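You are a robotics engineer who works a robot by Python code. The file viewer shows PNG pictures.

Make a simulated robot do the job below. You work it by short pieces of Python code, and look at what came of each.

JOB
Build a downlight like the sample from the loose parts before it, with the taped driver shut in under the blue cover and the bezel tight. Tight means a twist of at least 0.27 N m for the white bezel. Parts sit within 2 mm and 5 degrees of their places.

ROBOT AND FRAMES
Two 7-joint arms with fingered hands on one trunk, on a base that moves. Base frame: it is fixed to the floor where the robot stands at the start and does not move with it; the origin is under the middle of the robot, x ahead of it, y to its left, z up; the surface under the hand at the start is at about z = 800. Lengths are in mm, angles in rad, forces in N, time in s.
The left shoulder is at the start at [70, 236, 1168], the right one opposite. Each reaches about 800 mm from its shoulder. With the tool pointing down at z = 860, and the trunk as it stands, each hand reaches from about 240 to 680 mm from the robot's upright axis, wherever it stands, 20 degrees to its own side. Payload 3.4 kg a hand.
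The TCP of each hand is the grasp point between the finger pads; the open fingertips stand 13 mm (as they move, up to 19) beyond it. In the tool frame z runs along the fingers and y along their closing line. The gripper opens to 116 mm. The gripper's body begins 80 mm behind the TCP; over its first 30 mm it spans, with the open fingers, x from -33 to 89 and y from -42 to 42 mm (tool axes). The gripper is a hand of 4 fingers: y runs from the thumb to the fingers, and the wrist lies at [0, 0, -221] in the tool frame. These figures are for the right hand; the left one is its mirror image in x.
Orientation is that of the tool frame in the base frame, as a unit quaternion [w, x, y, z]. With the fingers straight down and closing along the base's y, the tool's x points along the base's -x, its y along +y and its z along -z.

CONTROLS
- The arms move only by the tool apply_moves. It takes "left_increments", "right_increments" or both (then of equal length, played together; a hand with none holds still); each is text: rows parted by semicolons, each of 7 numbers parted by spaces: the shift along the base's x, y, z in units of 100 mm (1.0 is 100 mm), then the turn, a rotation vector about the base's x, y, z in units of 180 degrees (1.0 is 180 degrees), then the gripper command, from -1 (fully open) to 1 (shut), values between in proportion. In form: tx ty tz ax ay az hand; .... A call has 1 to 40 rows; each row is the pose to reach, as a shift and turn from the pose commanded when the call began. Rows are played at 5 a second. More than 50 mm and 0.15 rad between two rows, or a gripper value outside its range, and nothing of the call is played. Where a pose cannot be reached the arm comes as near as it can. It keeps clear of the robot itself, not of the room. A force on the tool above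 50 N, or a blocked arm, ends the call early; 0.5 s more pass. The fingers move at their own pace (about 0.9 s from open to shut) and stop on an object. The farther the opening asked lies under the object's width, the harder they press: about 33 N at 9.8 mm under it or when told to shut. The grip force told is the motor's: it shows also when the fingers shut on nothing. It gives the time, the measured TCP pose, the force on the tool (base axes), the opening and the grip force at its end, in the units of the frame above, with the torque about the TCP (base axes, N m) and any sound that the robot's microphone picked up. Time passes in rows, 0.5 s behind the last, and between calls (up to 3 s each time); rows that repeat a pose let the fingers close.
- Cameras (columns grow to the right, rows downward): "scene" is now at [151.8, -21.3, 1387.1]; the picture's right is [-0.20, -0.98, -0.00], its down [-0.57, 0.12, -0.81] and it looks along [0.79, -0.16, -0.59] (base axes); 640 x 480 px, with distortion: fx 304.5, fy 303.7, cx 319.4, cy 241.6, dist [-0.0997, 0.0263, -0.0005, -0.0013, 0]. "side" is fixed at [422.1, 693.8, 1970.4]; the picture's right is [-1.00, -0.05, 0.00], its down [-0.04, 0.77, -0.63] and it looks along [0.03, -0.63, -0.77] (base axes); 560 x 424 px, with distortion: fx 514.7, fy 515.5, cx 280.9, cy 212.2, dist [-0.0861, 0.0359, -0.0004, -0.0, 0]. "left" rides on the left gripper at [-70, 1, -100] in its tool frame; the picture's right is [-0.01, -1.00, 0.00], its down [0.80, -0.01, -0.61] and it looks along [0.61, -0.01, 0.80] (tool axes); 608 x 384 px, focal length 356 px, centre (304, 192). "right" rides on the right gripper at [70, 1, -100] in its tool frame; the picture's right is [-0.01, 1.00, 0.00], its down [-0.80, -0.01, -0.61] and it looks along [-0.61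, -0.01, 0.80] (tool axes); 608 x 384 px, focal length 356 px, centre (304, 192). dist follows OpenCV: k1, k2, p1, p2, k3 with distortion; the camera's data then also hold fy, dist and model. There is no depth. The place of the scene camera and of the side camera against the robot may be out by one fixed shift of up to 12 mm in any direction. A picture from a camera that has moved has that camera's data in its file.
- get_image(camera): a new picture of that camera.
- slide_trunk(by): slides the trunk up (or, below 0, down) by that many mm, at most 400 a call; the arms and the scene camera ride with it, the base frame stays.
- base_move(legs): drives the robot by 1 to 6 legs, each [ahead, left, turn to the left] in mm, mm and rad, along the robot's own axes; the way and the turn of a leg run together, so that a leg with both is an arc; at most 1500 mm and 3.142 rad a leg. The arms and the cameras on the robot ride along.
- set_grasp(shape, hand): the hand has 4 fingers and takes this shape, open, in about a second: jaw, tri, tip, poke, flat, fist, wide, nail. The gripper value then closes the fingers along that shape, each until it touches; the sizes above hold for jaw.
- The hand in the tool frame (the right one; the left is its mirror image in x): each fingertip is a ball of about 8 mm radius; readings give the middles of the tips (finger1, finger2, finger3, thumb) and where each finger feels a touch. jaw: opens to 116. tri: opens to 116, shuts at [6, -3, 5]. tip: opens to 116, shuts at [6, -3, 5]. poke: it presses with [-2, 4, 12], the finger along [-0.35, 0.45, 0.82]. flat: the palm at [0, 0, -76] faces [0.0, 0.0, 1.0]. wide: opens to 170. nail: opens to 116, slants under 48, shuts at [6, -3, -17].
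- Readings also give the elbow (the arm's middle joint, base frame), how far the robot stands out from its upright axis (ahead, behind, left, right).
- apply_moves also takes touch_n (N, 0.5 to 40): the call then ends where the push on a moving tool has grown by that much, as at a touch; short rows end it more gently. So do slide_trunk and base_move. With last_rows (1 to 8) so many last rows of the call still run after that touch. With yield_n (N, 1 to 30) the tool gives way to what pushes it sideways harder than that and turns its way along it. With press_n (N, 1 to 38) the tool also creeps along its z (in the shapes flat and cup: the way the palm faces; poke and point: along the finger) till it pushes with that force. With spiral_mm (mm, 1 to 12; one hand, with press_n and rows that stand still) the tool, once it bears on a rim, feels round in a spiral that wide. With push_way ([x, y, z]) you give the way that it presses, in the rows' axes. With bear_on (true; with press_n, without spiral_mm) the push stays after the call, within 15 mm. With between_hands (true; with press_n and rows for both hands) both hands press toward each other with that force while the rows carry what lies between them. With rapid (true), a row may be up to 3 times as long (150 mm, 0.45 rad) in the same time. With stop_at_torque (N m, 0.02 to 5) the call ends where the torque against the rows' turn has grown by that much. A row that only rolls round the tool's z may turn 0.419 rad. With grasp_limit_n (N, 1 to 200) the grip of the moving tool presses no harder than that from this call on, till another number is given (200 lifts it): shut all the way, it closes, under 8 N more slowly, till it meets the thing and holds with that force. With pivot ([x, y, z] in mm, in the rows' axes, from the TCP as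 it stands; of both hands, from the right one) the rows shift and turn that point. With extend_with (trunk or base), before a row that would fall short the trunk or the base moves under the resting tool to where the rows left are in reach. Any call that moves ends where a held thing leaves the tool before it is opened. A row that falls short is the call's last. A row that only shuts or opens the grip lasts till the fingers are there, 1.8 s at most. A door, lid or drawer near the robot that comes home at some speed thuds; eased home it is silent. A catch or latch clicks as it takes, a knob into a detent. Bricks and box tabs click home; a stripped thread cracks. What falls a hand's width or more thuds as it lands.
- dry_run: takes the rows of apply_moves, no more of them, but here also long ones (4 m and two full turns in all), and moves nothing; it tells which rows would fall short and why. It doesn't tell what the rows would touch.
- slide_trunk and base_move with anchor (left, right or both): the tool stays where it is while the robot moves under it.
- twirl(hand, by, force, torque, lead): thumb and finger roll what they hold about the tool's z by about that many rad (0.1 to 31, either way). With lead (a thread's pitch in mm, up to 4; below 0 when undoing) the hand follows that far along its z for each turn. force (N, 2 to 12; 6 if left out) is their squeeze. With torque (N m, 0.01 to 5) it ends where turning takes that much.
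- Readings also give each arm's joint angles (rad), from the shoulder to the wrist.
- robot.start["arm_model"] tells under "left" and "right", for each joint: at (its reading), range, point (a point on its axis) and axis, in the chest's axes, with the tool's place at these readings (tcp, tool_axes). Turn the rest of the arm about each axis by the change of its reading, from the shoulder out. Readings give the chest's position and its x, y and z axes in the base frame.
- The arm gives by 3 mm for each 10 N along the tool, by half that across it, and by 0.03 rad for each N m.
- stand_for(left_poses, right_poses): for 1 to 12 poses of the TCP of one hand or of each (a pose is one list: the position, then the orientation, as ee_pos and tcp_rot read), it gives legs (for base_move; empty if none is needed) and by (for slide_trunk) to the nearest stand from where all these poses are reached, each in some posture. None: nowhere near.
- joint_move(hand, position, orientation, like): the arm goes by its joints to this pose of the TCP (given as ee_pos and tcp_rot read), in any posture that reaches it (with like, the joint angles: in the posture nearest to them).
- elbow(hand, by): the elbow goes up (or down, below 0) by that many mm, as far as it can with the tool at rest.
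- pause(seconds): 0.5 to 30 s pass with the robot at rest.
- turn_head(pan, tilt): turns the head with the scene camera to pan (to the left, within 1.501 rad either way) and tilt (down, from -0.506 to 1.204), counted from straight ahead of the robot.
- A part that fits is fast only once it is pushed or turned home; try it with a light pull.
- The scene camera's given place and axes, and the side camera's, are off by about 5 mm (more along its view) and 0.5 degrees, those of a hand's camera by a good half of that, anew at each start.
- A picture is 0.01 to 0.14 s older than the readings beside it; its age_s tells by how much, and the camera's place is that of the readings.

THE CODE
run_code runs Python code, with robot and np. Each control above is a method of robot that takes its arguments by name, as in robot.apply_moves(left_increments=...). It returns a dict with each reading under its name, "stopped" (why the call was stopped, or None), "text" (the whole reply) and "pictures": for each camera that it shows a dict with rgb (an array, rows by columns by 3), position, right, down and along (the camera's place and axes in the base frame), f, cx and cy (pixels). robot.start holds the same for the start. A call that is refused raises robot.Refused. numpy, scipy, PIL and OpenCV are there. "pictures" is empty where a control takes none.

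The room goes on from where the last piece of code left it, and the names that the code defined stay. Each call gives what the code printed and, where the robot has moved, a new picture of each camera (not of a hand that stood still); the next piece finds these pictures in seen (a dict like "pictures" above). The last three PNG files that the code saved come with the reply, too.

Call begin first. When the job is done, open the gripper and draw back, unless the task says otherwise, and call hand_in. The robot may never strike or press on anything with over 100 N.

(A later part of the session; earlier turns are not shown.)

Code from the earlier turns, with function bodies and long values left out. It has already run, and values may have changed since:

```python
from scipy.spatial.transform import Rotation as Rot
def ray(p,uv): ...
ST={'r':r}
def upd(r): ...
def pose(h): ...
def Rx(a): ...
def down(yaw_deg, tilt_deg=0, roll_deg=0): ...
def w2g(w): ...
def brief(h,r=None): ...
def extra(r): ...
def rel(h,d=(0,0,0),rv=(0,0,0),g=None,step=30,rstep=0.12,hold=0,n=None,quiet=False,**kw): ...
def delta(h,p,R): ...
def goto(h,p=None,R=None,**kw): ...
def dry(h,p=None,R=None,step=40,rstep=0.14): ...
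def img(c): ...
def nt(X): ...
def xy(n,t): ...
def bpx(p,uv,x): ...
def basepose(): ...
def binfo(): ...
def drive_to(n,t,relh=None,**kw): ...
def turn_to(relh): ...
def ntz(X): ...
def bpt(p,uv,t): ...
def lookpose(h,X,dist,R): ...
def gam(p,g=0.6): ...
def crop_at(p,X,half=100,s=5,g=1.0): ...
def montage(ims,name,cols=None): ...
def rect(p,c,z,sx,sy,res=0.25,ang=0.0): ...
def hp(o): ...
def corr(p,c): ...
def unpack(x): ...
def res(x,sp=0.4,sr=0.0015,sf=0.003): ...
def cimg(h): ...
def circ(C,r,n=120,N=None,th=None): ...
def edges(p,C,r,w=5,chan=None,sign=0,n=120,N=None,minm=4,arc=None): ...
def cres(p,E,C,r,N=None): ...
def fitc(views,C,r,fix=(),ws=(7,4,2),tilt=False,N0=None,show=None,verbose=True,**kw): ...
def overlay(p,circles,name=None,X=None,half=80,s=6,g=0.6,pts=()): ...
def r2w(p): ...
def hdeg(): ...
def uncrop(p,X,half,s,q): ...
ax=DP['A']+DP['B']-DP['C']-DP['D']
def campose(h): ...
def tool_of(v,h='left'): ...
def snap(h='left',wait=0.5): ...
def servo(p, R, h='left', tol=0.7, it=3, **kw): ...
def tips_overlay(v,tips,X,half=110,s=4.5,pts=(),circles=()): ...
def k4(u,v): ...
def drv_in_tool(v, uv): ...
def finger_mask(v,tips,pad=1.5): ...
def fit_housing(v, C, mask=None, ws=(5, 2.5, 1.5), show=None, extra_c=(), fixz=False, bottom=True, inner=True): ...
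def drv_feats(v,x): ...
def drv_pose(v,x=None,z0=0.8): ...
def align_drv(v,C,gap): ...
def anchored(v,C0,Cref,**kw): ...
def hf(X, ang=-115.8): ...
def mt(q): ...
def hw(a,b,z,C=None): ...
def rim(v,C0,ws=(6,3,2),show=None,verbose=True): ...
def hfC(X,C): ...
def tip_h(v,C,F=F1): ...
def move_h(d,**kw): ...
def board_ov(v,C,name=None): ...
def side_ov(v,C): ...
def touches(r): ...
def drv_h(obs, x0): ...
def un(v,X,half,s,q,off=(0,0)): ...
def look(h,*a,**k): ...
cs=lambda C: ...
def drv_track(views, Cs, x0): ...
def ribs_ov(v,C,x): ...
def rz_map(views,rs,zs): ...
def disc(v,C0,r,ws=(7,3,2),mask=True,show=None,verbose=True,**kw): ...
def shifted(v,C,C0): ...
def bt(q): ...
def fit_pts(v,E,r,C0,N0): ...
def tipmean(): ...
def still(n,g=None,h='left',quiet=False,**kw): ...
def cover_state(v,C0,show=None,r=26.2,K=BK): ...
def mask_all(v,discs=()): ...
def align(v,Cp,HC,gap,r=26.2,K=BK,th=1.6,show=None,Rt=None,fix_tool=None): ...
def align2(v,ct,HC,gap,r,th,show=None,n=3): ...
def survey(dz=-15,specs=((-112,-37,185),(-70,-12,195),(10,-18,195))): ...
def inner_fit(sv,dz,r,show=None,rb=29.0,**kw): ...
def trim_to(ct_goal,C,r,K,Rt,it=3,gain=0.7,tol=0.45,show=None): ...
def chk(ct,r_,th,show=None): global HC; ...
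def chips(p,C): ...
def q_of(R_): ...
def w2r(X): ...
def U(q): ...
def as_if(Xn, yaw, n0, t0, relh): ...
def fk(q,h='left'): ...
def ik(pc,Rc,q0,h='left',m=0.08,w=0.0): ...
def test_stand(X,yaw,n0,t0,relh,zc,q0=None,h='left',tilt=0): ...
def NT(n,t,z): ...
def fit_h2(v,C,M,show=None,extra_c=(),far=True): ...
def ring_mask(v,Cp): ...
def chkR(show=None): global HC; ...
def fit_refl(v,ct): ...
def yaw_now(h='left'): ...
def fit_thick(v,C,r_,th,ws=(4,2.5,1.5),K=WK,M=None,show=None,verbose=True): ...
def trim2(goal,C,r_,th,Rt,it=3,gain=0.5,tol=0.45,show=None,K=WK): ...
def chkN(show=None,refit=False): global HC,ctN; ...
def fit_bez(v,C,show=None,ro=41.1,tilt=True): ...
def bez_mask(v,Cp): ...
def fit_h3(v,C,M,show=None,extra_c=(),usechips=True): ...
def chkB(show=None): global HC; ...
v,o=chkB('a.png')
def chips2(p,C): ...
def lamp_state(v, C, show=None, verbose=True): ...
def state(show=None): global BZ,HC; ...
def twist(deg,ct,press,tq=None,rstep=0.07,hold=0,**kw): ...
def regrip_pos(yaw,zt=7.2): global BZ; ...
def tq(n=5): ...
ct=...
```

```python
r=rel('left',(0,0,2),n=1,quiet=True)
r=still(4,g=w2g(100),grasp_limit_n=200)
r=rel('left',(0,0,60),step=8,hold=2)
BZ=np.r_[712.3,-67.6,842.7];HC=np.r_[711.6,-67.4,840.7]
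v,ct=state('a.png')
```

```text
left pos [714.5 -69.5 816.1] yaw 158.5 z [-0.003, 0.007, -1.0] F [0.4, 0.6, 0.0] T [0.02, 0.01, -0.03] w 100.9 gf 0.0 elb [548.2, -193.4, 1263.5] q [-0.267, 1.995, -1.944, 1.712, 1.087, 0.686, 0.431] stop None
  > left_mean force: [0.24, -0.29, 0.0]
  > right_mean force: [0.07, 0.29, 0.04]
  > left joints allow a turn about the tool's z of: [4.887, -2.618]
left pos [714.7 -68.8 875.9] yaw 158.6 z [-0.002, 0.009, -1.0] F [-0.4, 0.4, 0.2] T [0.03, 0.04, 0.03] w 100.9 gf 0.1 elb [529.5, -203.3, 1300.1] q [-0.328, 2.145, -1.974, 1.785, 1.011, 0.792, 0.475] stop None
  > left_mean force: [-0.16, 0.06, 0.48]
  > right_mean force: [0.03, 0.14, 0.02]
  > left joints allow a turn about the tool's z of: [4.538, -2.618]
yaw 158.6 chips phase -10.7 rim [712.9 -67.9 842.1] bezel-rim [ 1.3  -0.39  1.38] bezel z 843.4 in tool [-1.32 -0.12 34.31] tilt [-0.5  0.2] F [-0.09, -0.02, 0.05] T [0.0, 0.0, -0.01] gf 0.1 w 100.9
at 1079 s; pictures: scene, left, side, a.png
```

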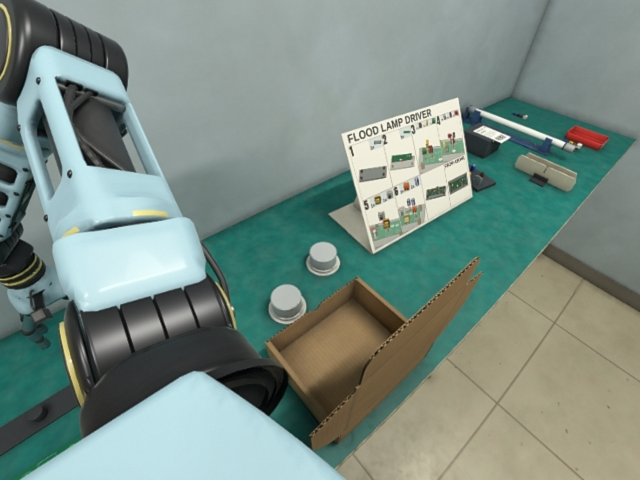

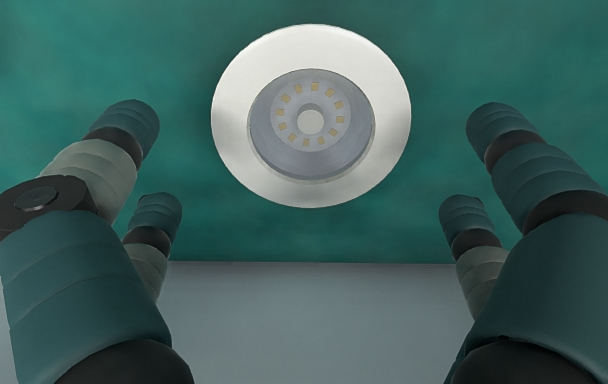

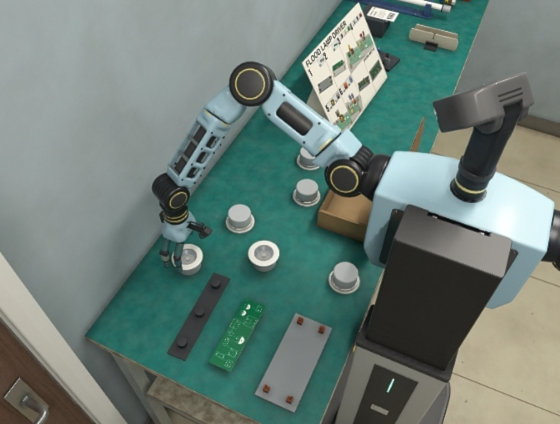

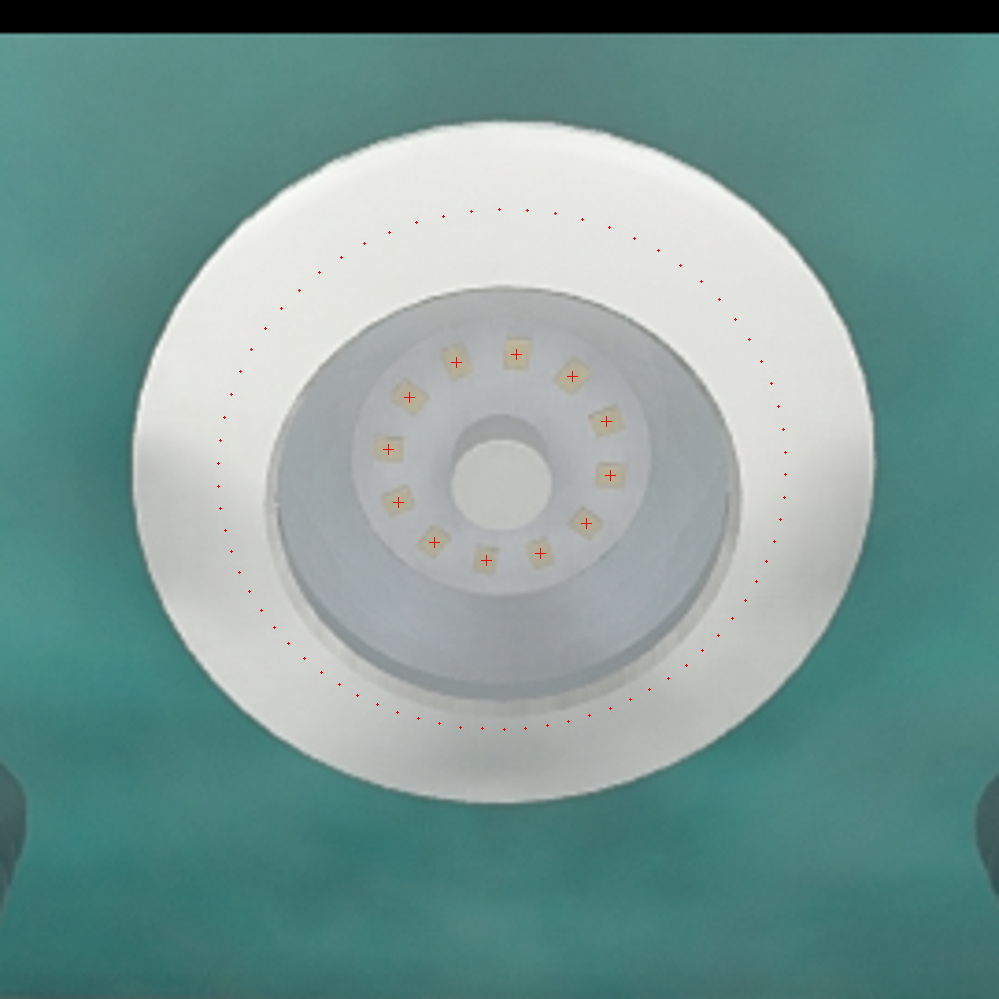

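```python
r=rel('left',(0,0,0),(0,0,np.radians(215-yaw_now()%360)),rstep=0.2,hold=1,quiet=True)
still(4,g=w2g(53),quiet=True,grasp_limit_n=200)
Rt=down(215)
for i in range(6):
    v=snap();x=disc(v,BZ,41.5,ws=(6,2.5,1.5),tilt=False,verbose=False,chan=[1,0,0],sign=-1,minm=10);BZ=x[:3]
    ct=v['R'].T@(BZ-v['p']);e=ct-[-0.45,-0.3,16];rv=Rot.from_matrix(Rt@v['R'].T).as_rotvec();print('  bezel in tool',ct,np.degrees(rv))
    if np.abs(e).max()<0.5 or i==5: break
    big=np.linalg.norm(e)>3
    rel('left',v['R']@e*(1 if big else 0.5),rv*(1 if big else 0.5),step=4,hold=2,quiet=True)
r=rel('left',(0,0,-6),step=0.7,touch_n=3.0)
v,ct=state()
r=rel('left',(0,0,-4),step=0.7,hold=2)
v,ct=state('a.png');print(ST['r']['left_fingertips'])
```

```text
bezel in tool [-0.53 -1.38 33.46] [-0.2  -0.31 -0.23]
  bezel in tool [-0.09  0.39 16.33] [ 0.26 -0.22  0.31]
  bezel in tool [-0.28 -0.66 15.83] [-0.02  0.16  0.26]
left pos [714.3 -66.3 856.4] yaw -145.3 z [0.004, 0.001, -1.0] F [0.1, 0.5, 0.6] T [-0.01, 0.01, -0.02] w 52.7 gf 0.1 elb [535.8, -215.2, 1275.5] q [-0.456, 2.072, -1.897, 1.777, 1.155, 0.82, 1.37] stop stopped in row 6 (left hand): the force on the tool changed by as much as was asked; the commanded pose now lies on the row's line, as far along as the tool got
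  > left_touch: [[-16.2, 36.7, 13.5], -, -, -]
  > left joints allow a turn about the tool's z of: [5.585, -1.571]
  > stopped in row 6 (left hand): the force on the tool changed by as much as was asked; the commanded pose now lies on the row's line, as far along as the tool got
yaw 214.7 chips phase -11.2 rim [712.6 -67.7 839.8] bezel-rim [ 1.02 -0.11  1.92] bezel z 841.8 in tool [-0.35  0.37 15.11] tilt [-0.2 -0.6] F [-0.35, 0.93, 1.45] T [-0.04, 0.0, 0.01] gf 0.1 w 52.6
left pos [714.4 -66.7 856. ] yaw -145.3 z [0.009, -0.003, -1.0] F [-1.2, 0.6, 8.5] T [-0.16, -0.11, -0.01] w 53.3 gf 0.0 elb [532.5, -211.8, 1277.6] q [-0.452, 2.068, -1.895, 1.773, 1.161, 0.815, 1.368] stop None
  > left_mean force: [-0.39, 1.59, 7.01]
  > left_touch: [[-15.2, 38.4, 12.9], [14.4, 38.0, 12.5], [19.3, -35.0, 11.9], [-18.4, -34.6, 11.8]]
  > right_mean force: [-0.41, 0.09, 0.1]
  > left joints allow a turn about the tool's z of: [5.585, -1.571]
yaw 214.7 chips phase -11.3 rim [712.5 -69.5 840.9] bezel-rim [ 1.19 -0.08  1.75] bezel z 842.6 in tool [-0.32  0.54 14.51] tilt [-0.  -0.7] F [-0.27, 0.9, 8.53] T [-0.2, -0.16, 0.01] gf 0.1 w 52.7
[[-18.7, 35.1, 5.0], [19.4, 34.0, 5.1], [19.2, -35.1, 4.9], [-19.0, -34.8, 4.5]]
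at 1091 s; pictures: scene, left, side, a.png
```

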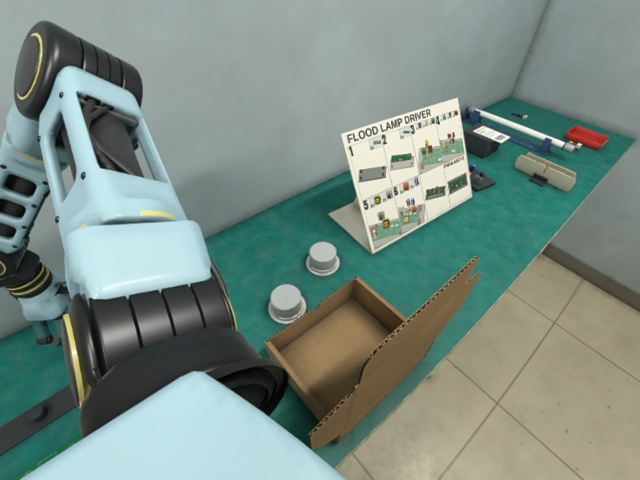

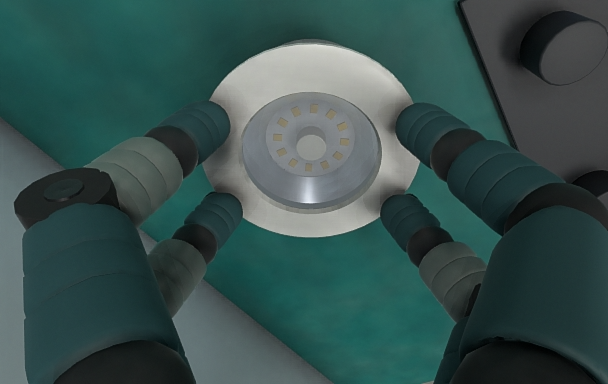

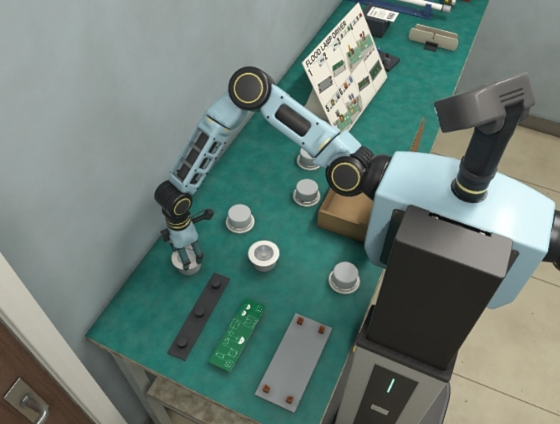

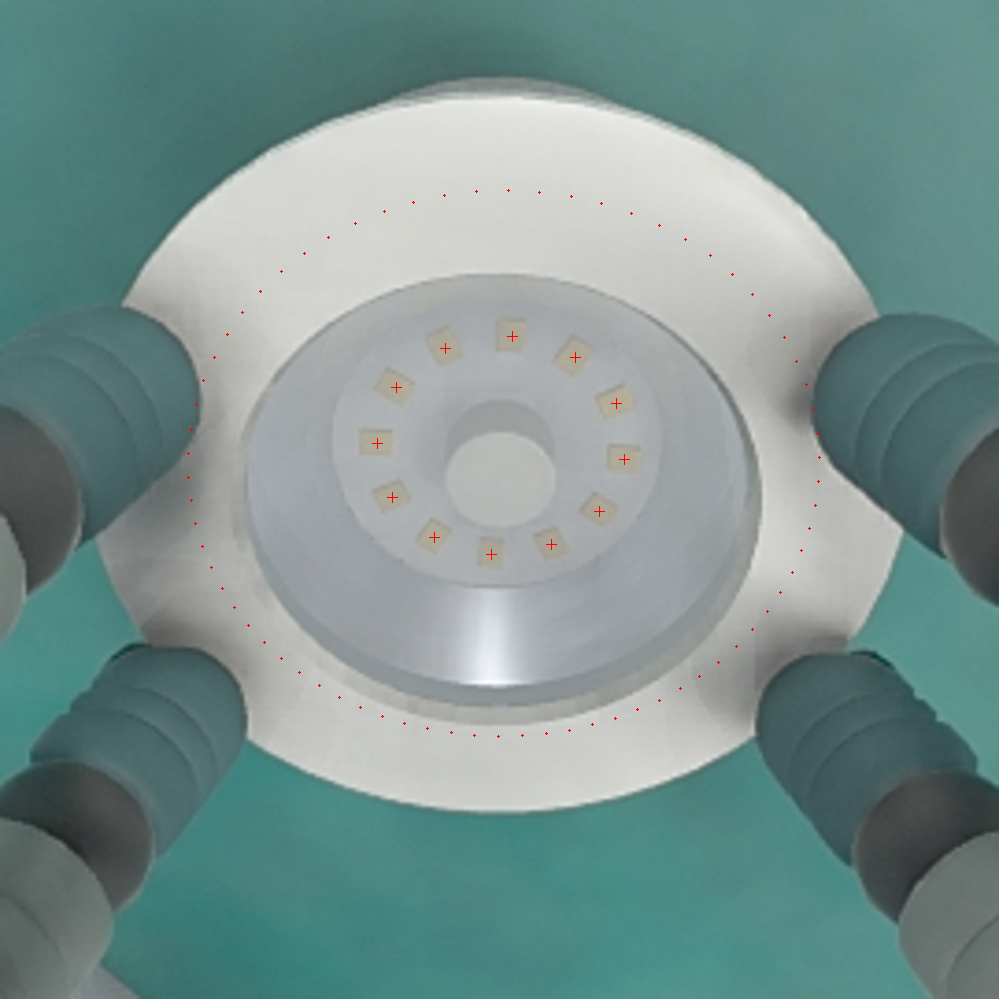

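```python
r=rel('left',(0,0,8),step=2,quiet=True)
still(4,g=w2g(58.5),quiet=True)
def centre(zt,Rt,it=6,tol=0.45):
    global BZ
    for i in range(it):
        v=snap();x=disc(v,BZ,41.5,ws=(6,2.5,1.5),tilt=False,verbose=False,chan=[1,0,0],sign=-1,minm=10);BZ=x[:3]
        ct=v['R'].T@(BZ-v['p']);e=ct-[-0.45,-0.1,zt];rv=Rot.from_matrix(Rt@v['R'].T).as_rotvec();print('  bezel in tool',ct,np.degrees(rv))
        if np.abs(e).max()<tol or i==it-1: break
        big=np.linalg.norm(e)>3
        rel('left',v['R']@e*(1 if big else 0.5),rv*(1 if big else 0.5),step=4,hold=2,quiet=True)
    return v
v=centre(15.5,Rt)
r=rel('left',(0,0,-5),step=0.7,hold=2)
v,ct=state();print(ST['r']['left_fingertips'])
r=rel('left',(0,0,-3),step=0.7,hold=2)
v,ct=state('a.png');print(ST['r']['left_fingertips'])
```

```text
bezel in tool [-0.49 -0.09 19.4 ] [-0.04  0.16  0.26]
  bezel in tool [ 0.06 -0.07 15.07] [-0.06  0.18 -0.31]
  bezel in tool [ 0.29  0.07 14.51] [ 0.02 -0.36 -0.21]
  bezel in tool [-0.89  0.05 15.94] [ 0.1  -0.28 -0.23]
left pos [713.7 -67.2 855.4] yaw -144.8 z [-0.003, -0.003, -1.0] F [0.2, 0.0, 3.9] T [-0.06, -0.06, -0.01] w 58.0 gf 0.0 elb [535.6, -211.9, 1274.6] q [-0.456, 2.059, -1.895, 1.759, 1.15, 0.827, 1.389] stop None
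  > left_mean force: [0.2, -0.16, 4.85]
  > left_touch: [[-17.8, 35.3, 11.9], [17.7, 36.0, 11.0], [18.7, -36.6, 10.8], [-17.7, -37.2, 12.2]]
  > right_mean force: [0.46, -0.41, 0.03]
  > left joints allow a turn about the tool's z of: [5.585, -1.571]
yaw 215.2 chips phase -10.9 rim [711.9 -68.  839.6] bezel-rim [0.99 0.05 1.67] bezel z 841.3 in tool [-0.63 -0.05 13.04] tilt [-0.4 -0.4] F [0.0, 0.04, 4.93] T [-0.04, 0.01, 0.01] gf 0.2 w 58.1
[[-18.9, 37.2, 4.7], [18.5, 37.7, 4.4], [18.1, -36.9, 5.0], [-18.4, -37.0, 3.2]]
left pos [713.4 -66.8 855. ] yaw -144.7 z [-0.001, -0.003, -1.0] F [2.1, -0.8, 10.2] T [-0.07, -0.02, 0.03] w 58.9 gf 0.0 elb [536.9, -212.5, 1273.4] q [-0.454, 2.056, -1.897, 1.758, 1.152, 0.827, 1.388] stop None
  > left_mean force: [1.11, -0.88, 10.4]
  > left_touch: [[-17.5, 37.7, 11.2], [18.6, 36.7, 10.6], [17.4, -35.9, 11.1], [-18.1, -35.7, 11.3]]
  > right_mean force: [-0.1, -0.24, 0.35]
  > left joints allow a turn about the tool's z of: [5.585, -1.571]
yaw 215.3 chips phase -11.2 rim [711.7 -69.1 839.5] bezel-rim [1.11 0.26 1.41] bezel z 840.9 in tool [-0.66  0.19 12.56] tilt [-0.3 -0.2] F [1.48, -0.82, 10.09] T [0.01, 0.0, 0.02] gf 0.0 w 58.9
[[-20.1, 36.7, 3.4], [19.3, 36.8, 4.6], [19.1, -37.9, 5.2], [-19.0, -37.1, 5.4]]
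at 1103 s; pictures: scene, left, side, a.png
```

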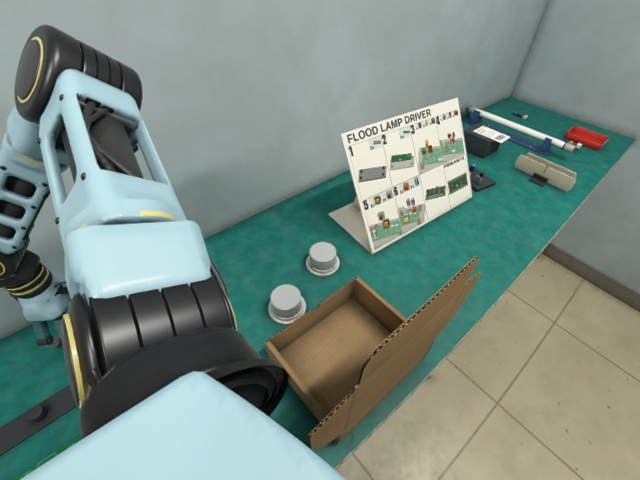

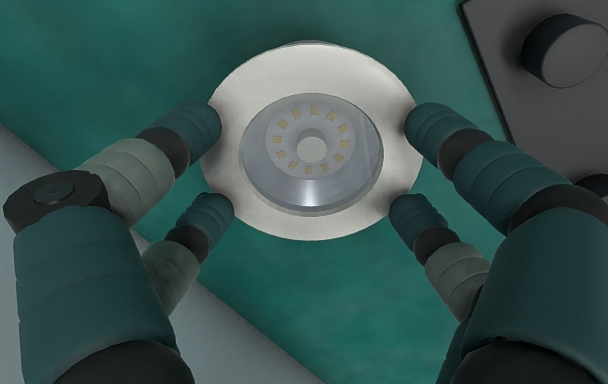

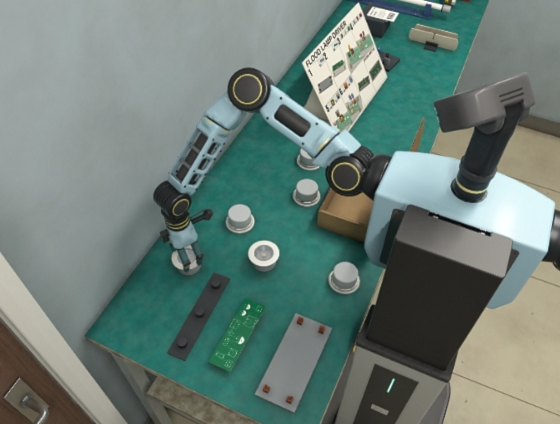

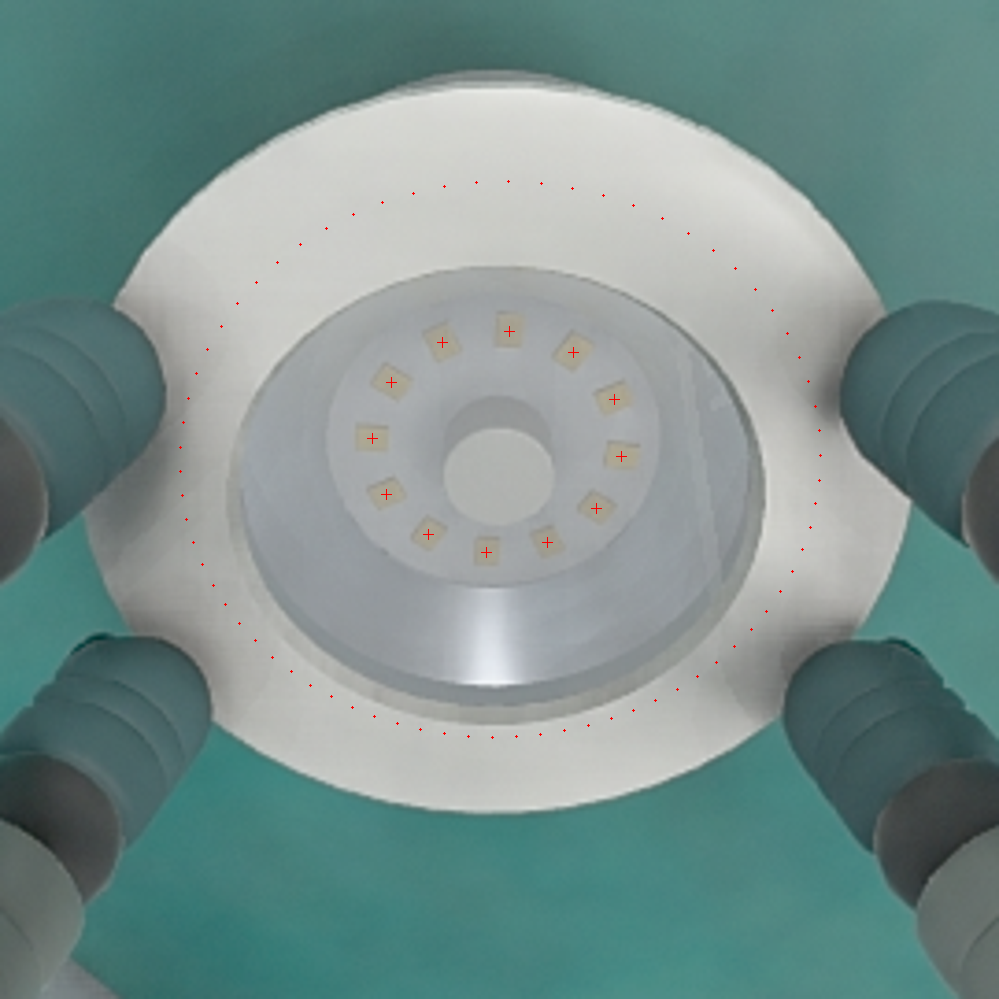

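```python
r=rel('left',(0,0,-5.5),step=0.7,hold=2)
T=tq(4);v,ct=state()
for k in range(8):
    if ST['r']['left_wrist_force'][2]<15 or ct[2]<9: break
    r=twist(2,ct,None,None,rstep=0.012,hold=1);T=tq(4);v,ct=state('a.png')
    if T>0.25 or r['stopped']: break
```

```text
left pos [713.1 -68.9 854.5] yaw -144.8 z [0.006, -0.005, -1.0] F [0.1, -0.1, 22.0] T [-0.08, 0.0, -0.01] w 58.5 gf 0.0 elb [535.8, -213.3, 1272.2] q [-0.45, 2.054, -1.894, 1.758, 1.157, 0.817, 1.382] stop None
  > left_mean force: [0.41, -0.46, 20.64]
  > left_touch: [[-17.7, 37.3, 9.4], [18.4, 36.7, 10.7], [16.5, -34.7, 9.9], [-18.5, -36.2, 9.9]]
  > right_mean force: [-0.04, -0.04, -0.09]
  > left joints allow a turn about the tool's z of: [5.76, -1.571]
   mean T [-0.108, 0.028, 0.0] Tz each [0.0, 0.04, -0.02, -0.02] F [ 1.3 -0.6 20.7]
yaw 215.2 chips phase -11.3 rim [712.  -67.6 840.4] bezel-rim [0.84 0.   1.97] bezel z 842.3 in tool [-0.54  0.45 12.  ] tilt [-0.4 -0.3] F [0.54, -0.51, 20.88] T [-0.03, -0.03, 0.05] gf 0.1 w 58.5
 twist 2 ->T [-0.07, 0.07, 0.18] F [1.8, -0.2, 20.8] z 854.7 []
   mean T [-0.172, -0.01, 0.13] Tz each [0.19, 0.13, 0.13, 0.07] F [ 1.4 -1.  21.5]
yaw 213.2 chips phase -12.1 rim [710.9 -69.5 840.4] bezel-rim [ 0.99 -0.    1.83] bezel z 842.3 in tool [-0.71  0.59 11.98] tilt [-0.3 -0.3] F [1.37, -1.18, 20.37] T [-0.12, 0.01, 0.06] gf 0.0 w 58.1
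 twist 2 ->T [-0.14, -0.03, 0.22] F [-1.0, -1.5, 22.0] z 854.7 []
   mean T [-0.148, 0.018, 0.123] Tz each [0.16, 0.13, 0.13, 0.07] F [-0.3 -1.7 21.2]
yaw 211.0 chips phase -12.9 rim [711.9 -67.7 841.4] bezel-rim [ 0.72 -0.16  2.39] bezel z 843.8 in tool [-1.01  0.53 11.94] tilt [-0.2 -0.3] F [-0.6, -1.43, 20.99] T [-0.13, -0.06, 0.02] gf 0.1 w 58.3
 twist 2 ->T [-0.15, 0.06, 0.22] F [0.4, -0.8, 21.2] z 854.9 []
   mean T [-0.168, 0.022, 0.15] Tz each [0.22, 0.13, 0.18, 0.07] F [ 0.6 -0.4 21.1]
yaw 209.4 chips phase -14.0 rim [712.1 -68.1 840.6] bezel-rim [1.06 0.06 1.74] bezel z 842.4 in tool [-0.69  0.57 11.92] tilt [-0.2 -0.3] F [0.58, -0.35, 18.81] T [-0.18, -0.04, 0.11] gf 0.2 w 58.0
 twist 2 ->T [-0.17, -0.01, 0.26] F [1.1, -0.5, 21.0] z 854.9 []
   mean T [-0.225, -0.055, 0.13] Tz each [0.17, 0.16, 0.1, 0.09] F [ 1.4 -0.  21.6]
yaw 207.1 chips phase 14.7 rim [712.4 -68.6 840.2] bezel-rim [ 0.75 -0.14  2.26] bezel z 842.5 in tool [-0.69  0.79 12.14] tilt [-0.4 -0.2] F [0.95, 0.05, 21.44] T [-0.15, -0.03, 0.19] gf 0.0 w 58.7
 twist 2 ->T [-0.21, -0.03, 0.26] F [0.2, -0.2, 22.0] z 852.9 []
   mean T [-0.205, -0.038, 0.15] Tz each [0.21, 0.09, 0.17, 0.13] F [ 1.6 -0.3 21.1]
yaw 205.0 chips phase 13.4 rim [711.8 -68.  840.9] bezel-rim [ 1.22 -0.01  1.51] bezel z 842.4 in tool [-0.76  0.86 12.14] tilt [-0.3 -0.3] F [1.04, -0.32, 21.73] T [-0.15, -0.04, 0.1] gf 0.1 w 58.9
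 twist 2 ->T [-0.22, 0.0, 0.27] F [0.0, -0.9, 20.9] z 852.8 []
   mean T [-0.205, -0.018, 0.19] Tz each [0.24, 0.19, 0.2, 0.13] F [-0.3 -0.6 20.4]
yaw 203.4 chips phase 12.3 rim [711.9 -68.  839.7] bezel-rim [ 1.02 -0.18  1.92] bezel z 841.6 in tool [-0.88  0.91 12.11] tilt [-0.3 -0.3] F [-0.32, -0.6, 20.18] T [-0.22, -0.01, 0.08] gf 0.1 w 58.6
 twist 2 ->T [-0.1, 0.1, 0.28] F [0.4, 0.7, 20.4] z 853.0 []
   mean T [-0.15, 0.057, 0.2] Tz each [0.28, 0.21, 0.15, 0.16] F [ 0.7  1.2 20.2]
yaw 201.2 chips phase 11.0 rim [712.4 -68.4 839.8] bezel-rim [ 0.61 -0.25  2.51] bezel z 842.3 in tool [-0.8   0.91 12.15] tilt [-0.4 -0.2] F [-0.17, 1.16, 20.69] T [-0.05, 0.12, 0.2] gf 0.1 w 58.5
 twist 2 ->T [-0.11, 0.07, 0.21] F [1.1, 0.7, 20.7] z 852.9 []
   mean T [-0.182, 0.055, 0.137] Tz each [0.19, 0.17, 0.11, 0.08] F [ 0.4  1.1 21. ]
yaw 199.1 chips phase 9.7 rim [712.4 -68.  839.5] bezel-rim [ 0.44 -0.33  2.96] bezel z 842.4 in tool [-0.88  0.81 12.07] tilt [-0.2 -0.1] F [0.51, 0.74, 20.85] T [-0.1, 0.02, 0.07] gf 0.2 w 58.7
at 1138 s; pictures: scene, left, side, a.png
```

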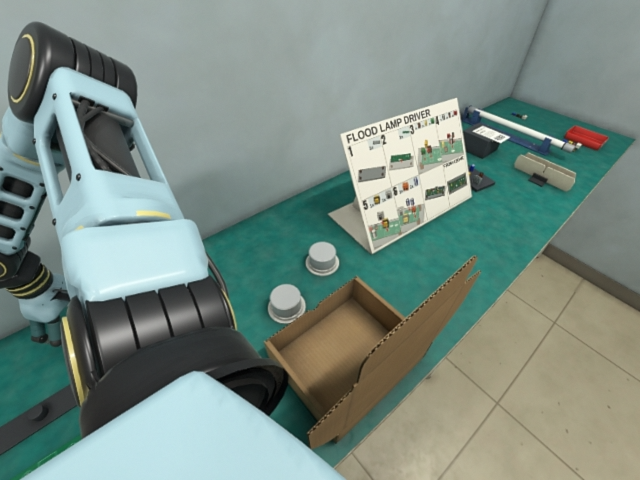

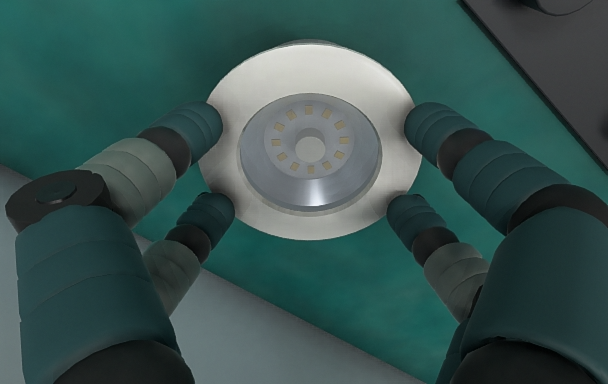

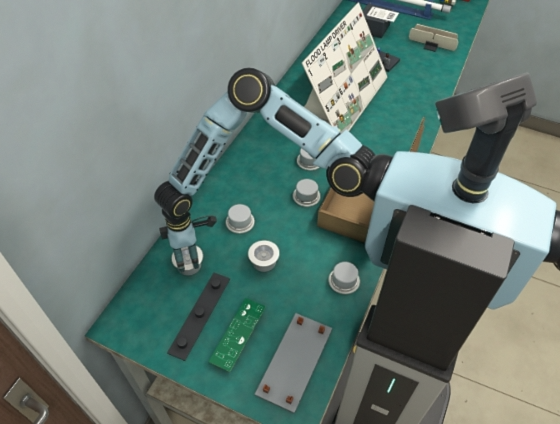

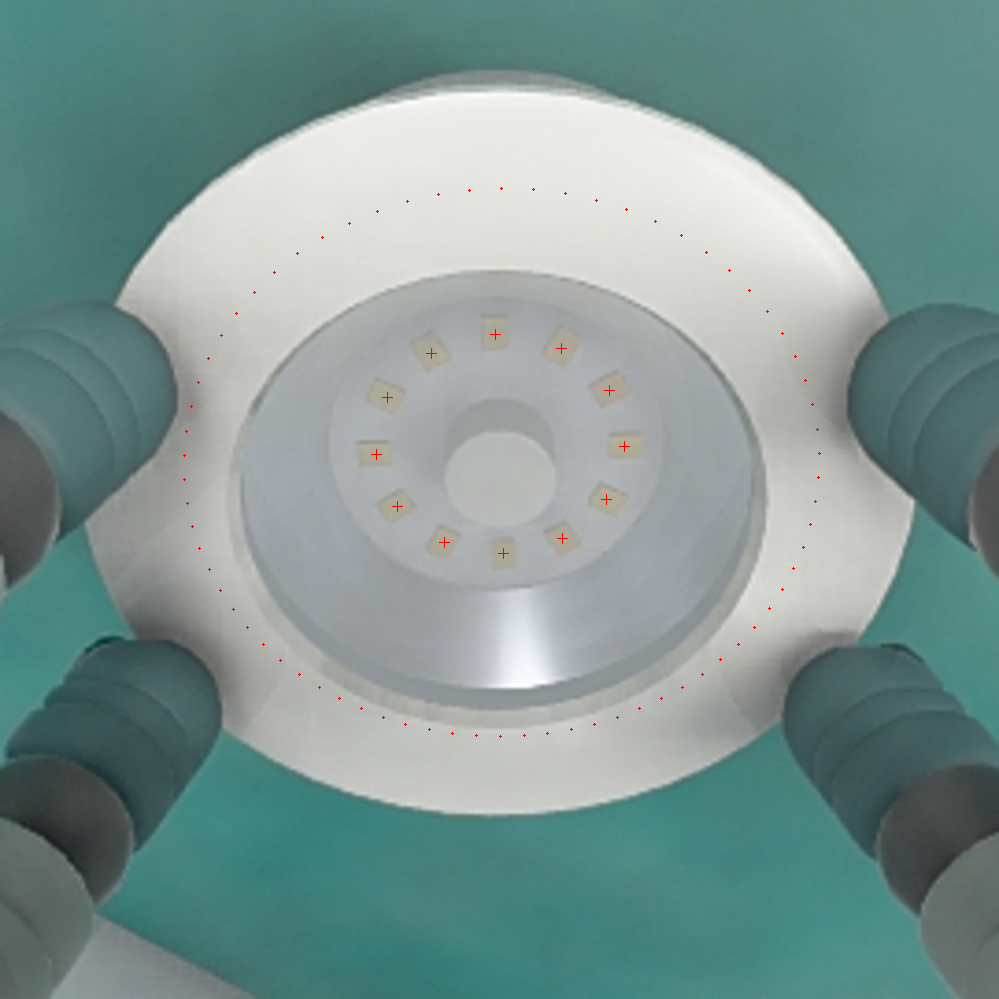

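```python
r=rel('left',(0,0,15),step=2,quiet=True)
Rt=down(yaw_now()%360)
v=centre(15.5,Rt)
r=rel('left',(0,0,-16),step=1,hold=2)
v,ct=state()
TS=[]
if r['left_wrist_force'][2]>20 and ct[2]>10.5:
    R_=pose('left')[1];pv=R_@np.array([ct[0],ct[1],0.]);pv[2]=0
    d_=1.2
    for k in range(22):
        r=rel('left',(0,0,0),(0,0,-np.radians(d_)),n=1,quiet=True,pivot=[float(a) for a in pv])
        TS.append(r['left_wrist_torque'][2]);print(round(d_,2),r['clock'],r['left_wrist_torque'],r['left_wrist_force'],r['left_gripper_width'],[l for l in r['text'].split('\n') if 'sound' in l or 'heard' in l or 'crack' in l])
        if r['stopped'] or r['left_wrist_force'][2]<18 or TS[-1]>0.47 or (k>=2 and np.mean(TS[-3:])>=0.38): break
        if k>=3 and np.mean(TS[-3:])<0.36: d_=min(d_+0.15,2.6)
v,ct=state('a.png')
```

```text
bezel in tool [-1.15 -0.28 17.8 ] [0.04 0.15 0.04]
  bezel in tool [-1.18 -0.22 16.22] [0.09 0.22 0.05]
  bezel in tool [-1.19 -0.21 16.19] [0.09 0.22 0.05]
  bezel in tool [-0.32 -0.2  16.33] [-0.14 -0.38  0.06]
  bezel in tool [-0.37 -0.11 15.71] [-0.14 -0.38  0.06]
left pos [712.8 -67.9 853.7] yaw -161.1 z [0.006, 0.003, -1.0] F [1.7, -1.2, 28.7] T [-0.05, -0.07, -0.02] w 59.0 gf 0.0 elb [536.5, -212.4, 1278.2] q [-0.412, 2.061, -1.909, 1.758, 1.129, 0.794, 1.115] stop None
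  > left_mean force: [1.57, -1.89, 28.66]
  > left_touch: [[-17.7, 35.6, 10.0], [18.0, 37.2, 10.5], [17.7, -36.2, 10.2], [-18.0, -36.1, 10.4]]
  > right_mean force: [-0.39, -0.25, -0.1]
  > left joints allow a turn about the tool's z of: [5.411, -1.92]
yaw 198.8 chips phase 9.3 rim [711.9 -68.  840.5] bezel-rim [ 1.18 -0.07  1.52] bezel z 842.0 in tool [ 0.57  0.19 11.53] tilt [-0.1 -0.1] F [1.63, -1.72, 28.91] T [-0.04, -0.14, 0.0] gf 0.1 w 59.0
1.2 1150.5 [-0.02, 0.06, 0.19] [2.1, -1.5, 28.1] 58.5 []
1.2 1151.3 [-0.08, -0.09, 0.28] [1.2, -1.2, 27.4] 58.6 []
1.2 1151.9 [0.01, -0.06, 0.35] [0.7, -2.2, 27.9] 58.6 []
1.2 1152.9 [0.07, 0.05, 0.22] [0.3, -2.4, 29.2] 59.0 []
1.35 1153.6 [-0.05, 0.04, 0.34] [0.9, -1.1, 27.9] 58.3 []
1.5 1154.2 [-0.11, -0.05, 0.33] [1.8, -2.4, 26.0] 58.3 []
1.65 1154.8 [-0.14, 0.0, 0.4] [1.6, -2.8, 28.8] 58.5 []
1.8 1155.7 [-0.07, -0.03, 0.33] [0.8, -2.4, 28.8] 59.0 []
1.95 1156.6 [-0.14, 0.01, 0.41] [1.2, -1.6, 27.9] 58.6 []
1.95 1157.3 [-0.06, 0.04, 0.46] [0.4, -0.4, 28.1] 58.6 []
yaw 184.9 chips phase 4.9 rim [711.  -67.5 840.9] bezel-rim [ 1.19 -0.22  1.5 ] bezel z 842.4 in tool [ 0.51  0.33 11.53] tilt [-0.2 -0.1] F [-0.38, -1.14, 28.15] T [-0.1, 0.05, 0.39] gf 0.1 w 58.2
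at 1158 s; pictures: scene, left, side, a.png
```

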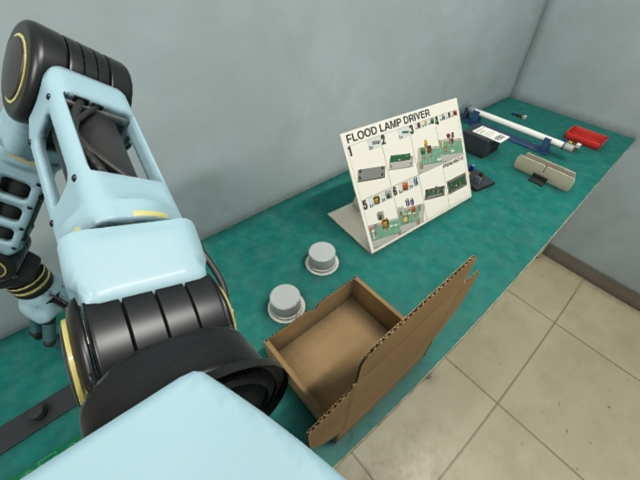

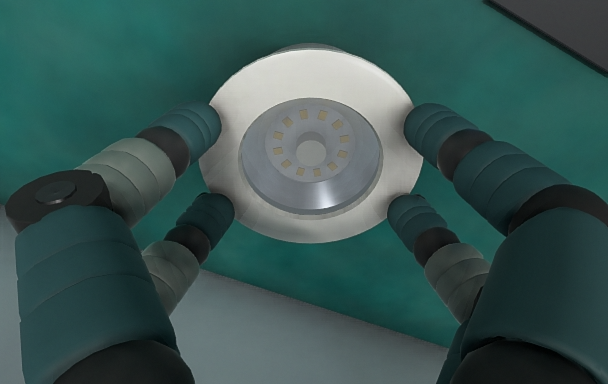

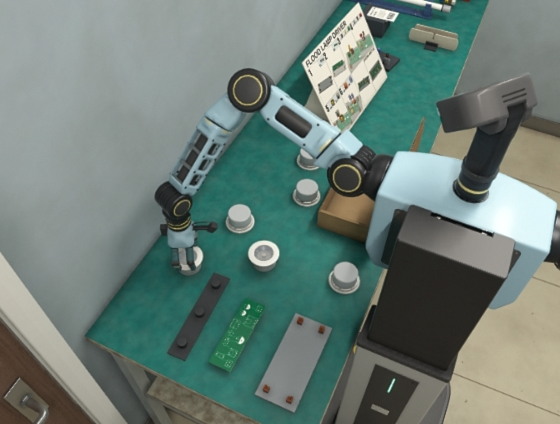

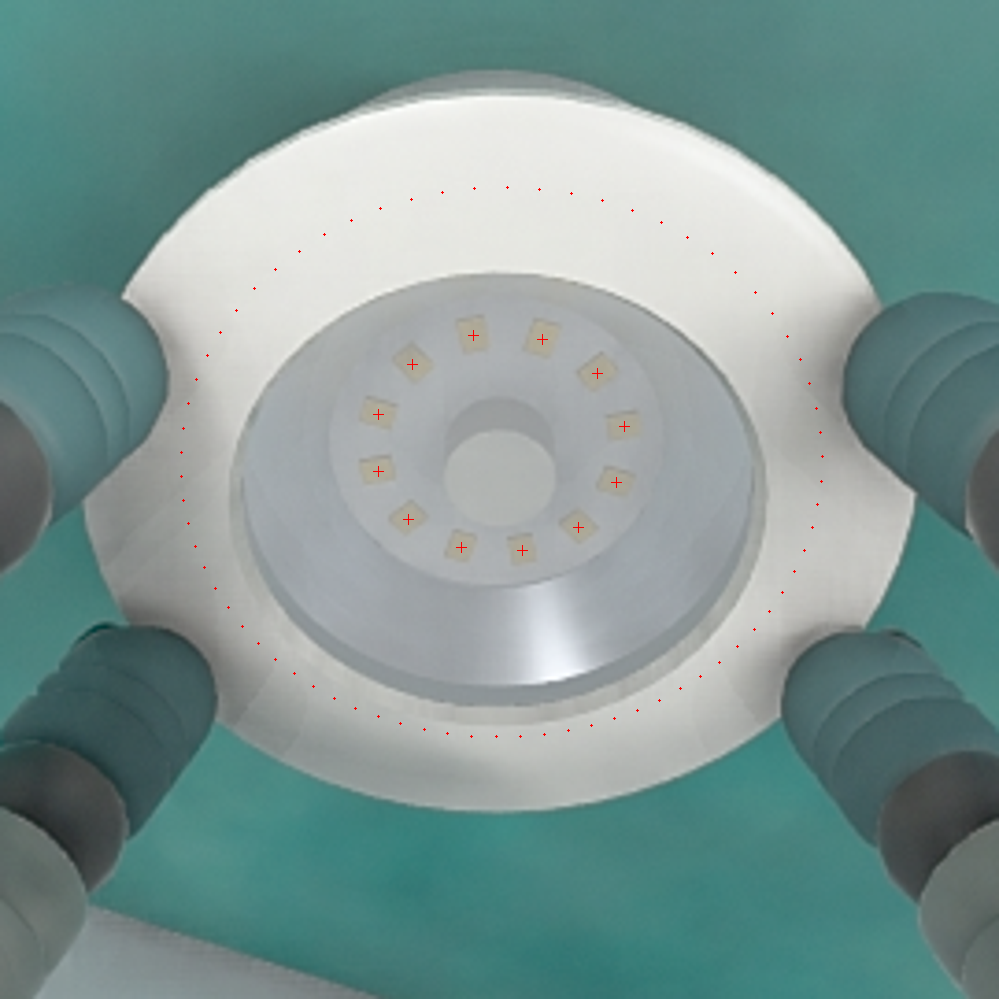

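```python
upd(robot.pause(seconds=1))
r=rel('left',(0,0,22),step=2,quiet=True)
still(4,g=w2g(100),quiet=True)
import matplotlib
matplotlib.use('Agg')
import matplotlib.pyplot as plt
def outline(v,C,r_=41.5,**kw):
    x=disc(v,C,r_,ws=(5,2.5,1.5),tilt=True,verbose=False,chan=[1,0,0],sign=-1,minm=10);N=np.array([x[4],x[5],1.]);N/=np.linalg.norm(N)
    M=finger_mask(v,ST['r']['left_fingertips'])
    E=edges(v,x[:3],r_,1.5,chan=[1,0,0],sign=-1,n=900,N=N,minm=10,arc=lambda th,U:M[int(np.clip(U[1],0,383)),int(np.clip(U[0],0,607))]==0)
    c,d=ray(v,E);P=c+d*(((x[:3]-c)@N)/(d@N))[:,None]-x[:3]
    th=np.arctan2(P[:,1],P[:,0]);rr=np.linalg.norm(P,axis=1)
    B=np.stack([np.ones_like(th)]+[f(k*th) for k in range(1,9) for f in(np.cos,np.sin)],1);rr=rr-B@np.linalg.lstsq(B,rr,rcond=None)[0]
    return th,rr
v,ct=state()
th,rr=outline(v,BZ);ks=np.arange(10,130);sp=np.array([np.mean(rr*np.exp(1j*k*th)) for k in ks])
o=np.argsort(-np.abs(sp))[:5];print([(ks[i],round(2*abs(sp[i]),3)) for i in o])
fig,ax=plt.subplots(2,figsize=(14,6));ax[0].plot(np.degrees(th),rr,'.');ax[1].plot(ks,2*np.abs(sp));fig.savefig('a.png')
```

```text
Traceback (most recent call last):
  File "code165", line 4, in <module>
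    import matplotlib
ModuleNotFoundError: No module named 'matplotlib'
at 1163 s; pictures: scene, right, left, side
```

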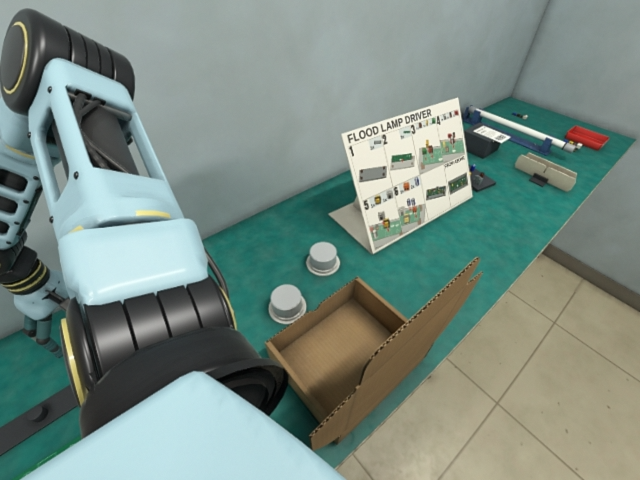

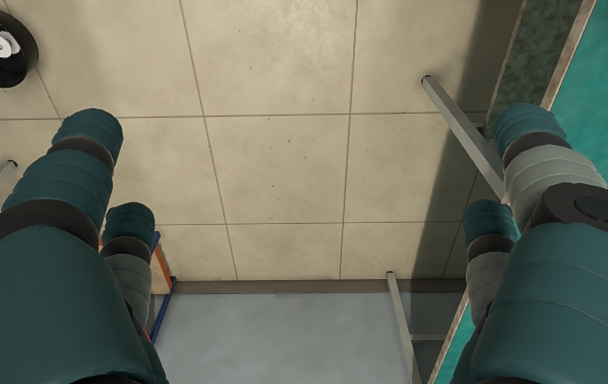

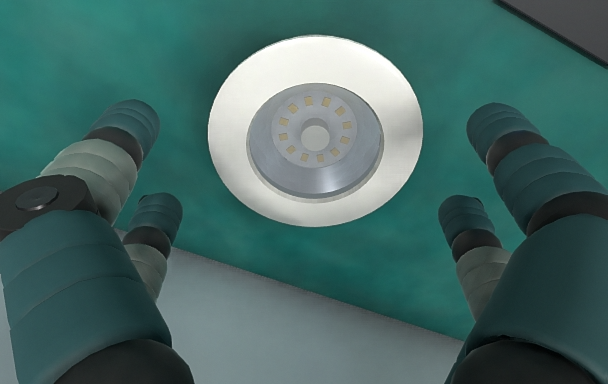

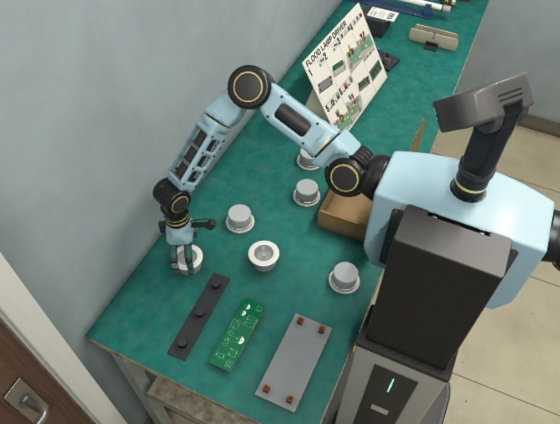

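```python
def outline(v,C,r_=41.5,**kw):
    x=disc(v,C,r_,ws=(5,2.5,1.5),tilt=True,verbose=False,chan=[1,0,0],sign=-1,minm=10);N=np.array([x[4],x[5],1.]);N/=np.linalg.norm(N)
    M=finger_mask(v,ST['r']['left_fingertips'])
    E=edges(v,x[:3],r_,1.5,chan=[1,0,0],sign=-1,n=900,N=N,minm=10,arc=lambda th,U:M[int(np.clip(U[1],0,383)),int(np.clip(U[0],0,607))]==0)
    c,d=ray(v,E);P=c+d*(((x[:3]-c)@N)/(d@N))[:,None]-x[:3]
    th=np.arctan2(P[:,1],P[:,0]);rr=np.linalg.norm(P,axis=1)
    B=np.stack([np.ones_like(th)]+[f(k*th) for k in range(1,9) for f in(np.cos,np.sin)],1);rr=rr-B@np.linalg.lstsq(B,rr,rcond=None)[0]
    return th,rr
for k in range(2):
    v,ct=state()
    th,rr=outline(v,BZ);ks=np.arange(10,130);sp=np.array([np.mean(rr*np.exp(1j*k*th)) for k in ks])
    o=np.argsort(-np.abs(sp))[:5];print([(int(ks[i]),round(float(2*abs(sp[i])),3),round(float(np.degrees(np.angle(sp[i]))/ks[i]),2)) for i in o])
```

```text
yaw 184.4 chips phase 3.7 rim [711.6 -67.7 840.7] bezel-rim [ 1.16 -0.13  1.39] bezel z 842.1 in tool [-0.72 -1.55 21.36] tilt [-0.6 -0.1] F [0.16, 0.01, 0.6] T [-0.01, 0.02, 0.02] gf 0.0 w 99.2
[(48, 0.03, -2.01), (51, 0.014, 1.36), (13, 0.014, 6.27), (41, 0.014, -0.68), (49, 0.013, 0.08)]
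yaw 184.4 chips phase 3.7 rim [711.5 -67.7 840.8] bezel-rim [ 1.2  -0.12  1.31] bezel z 842.1 in tool [-0.73 -1.54 21.35] tilt [-0.6 -0.1] F [-0.09, -0.07, -0.23] T [-0.04, -0.02, 0.01] gf 0.0 w 99.2
[(48, 0.032, -2.02), (51, 0.016, 1.24), (41, 0.015, -0.38), (39, 0.014, -0.91), (36, 0.013, 2.43)]
at 1164 s; pictures: scene, side
```

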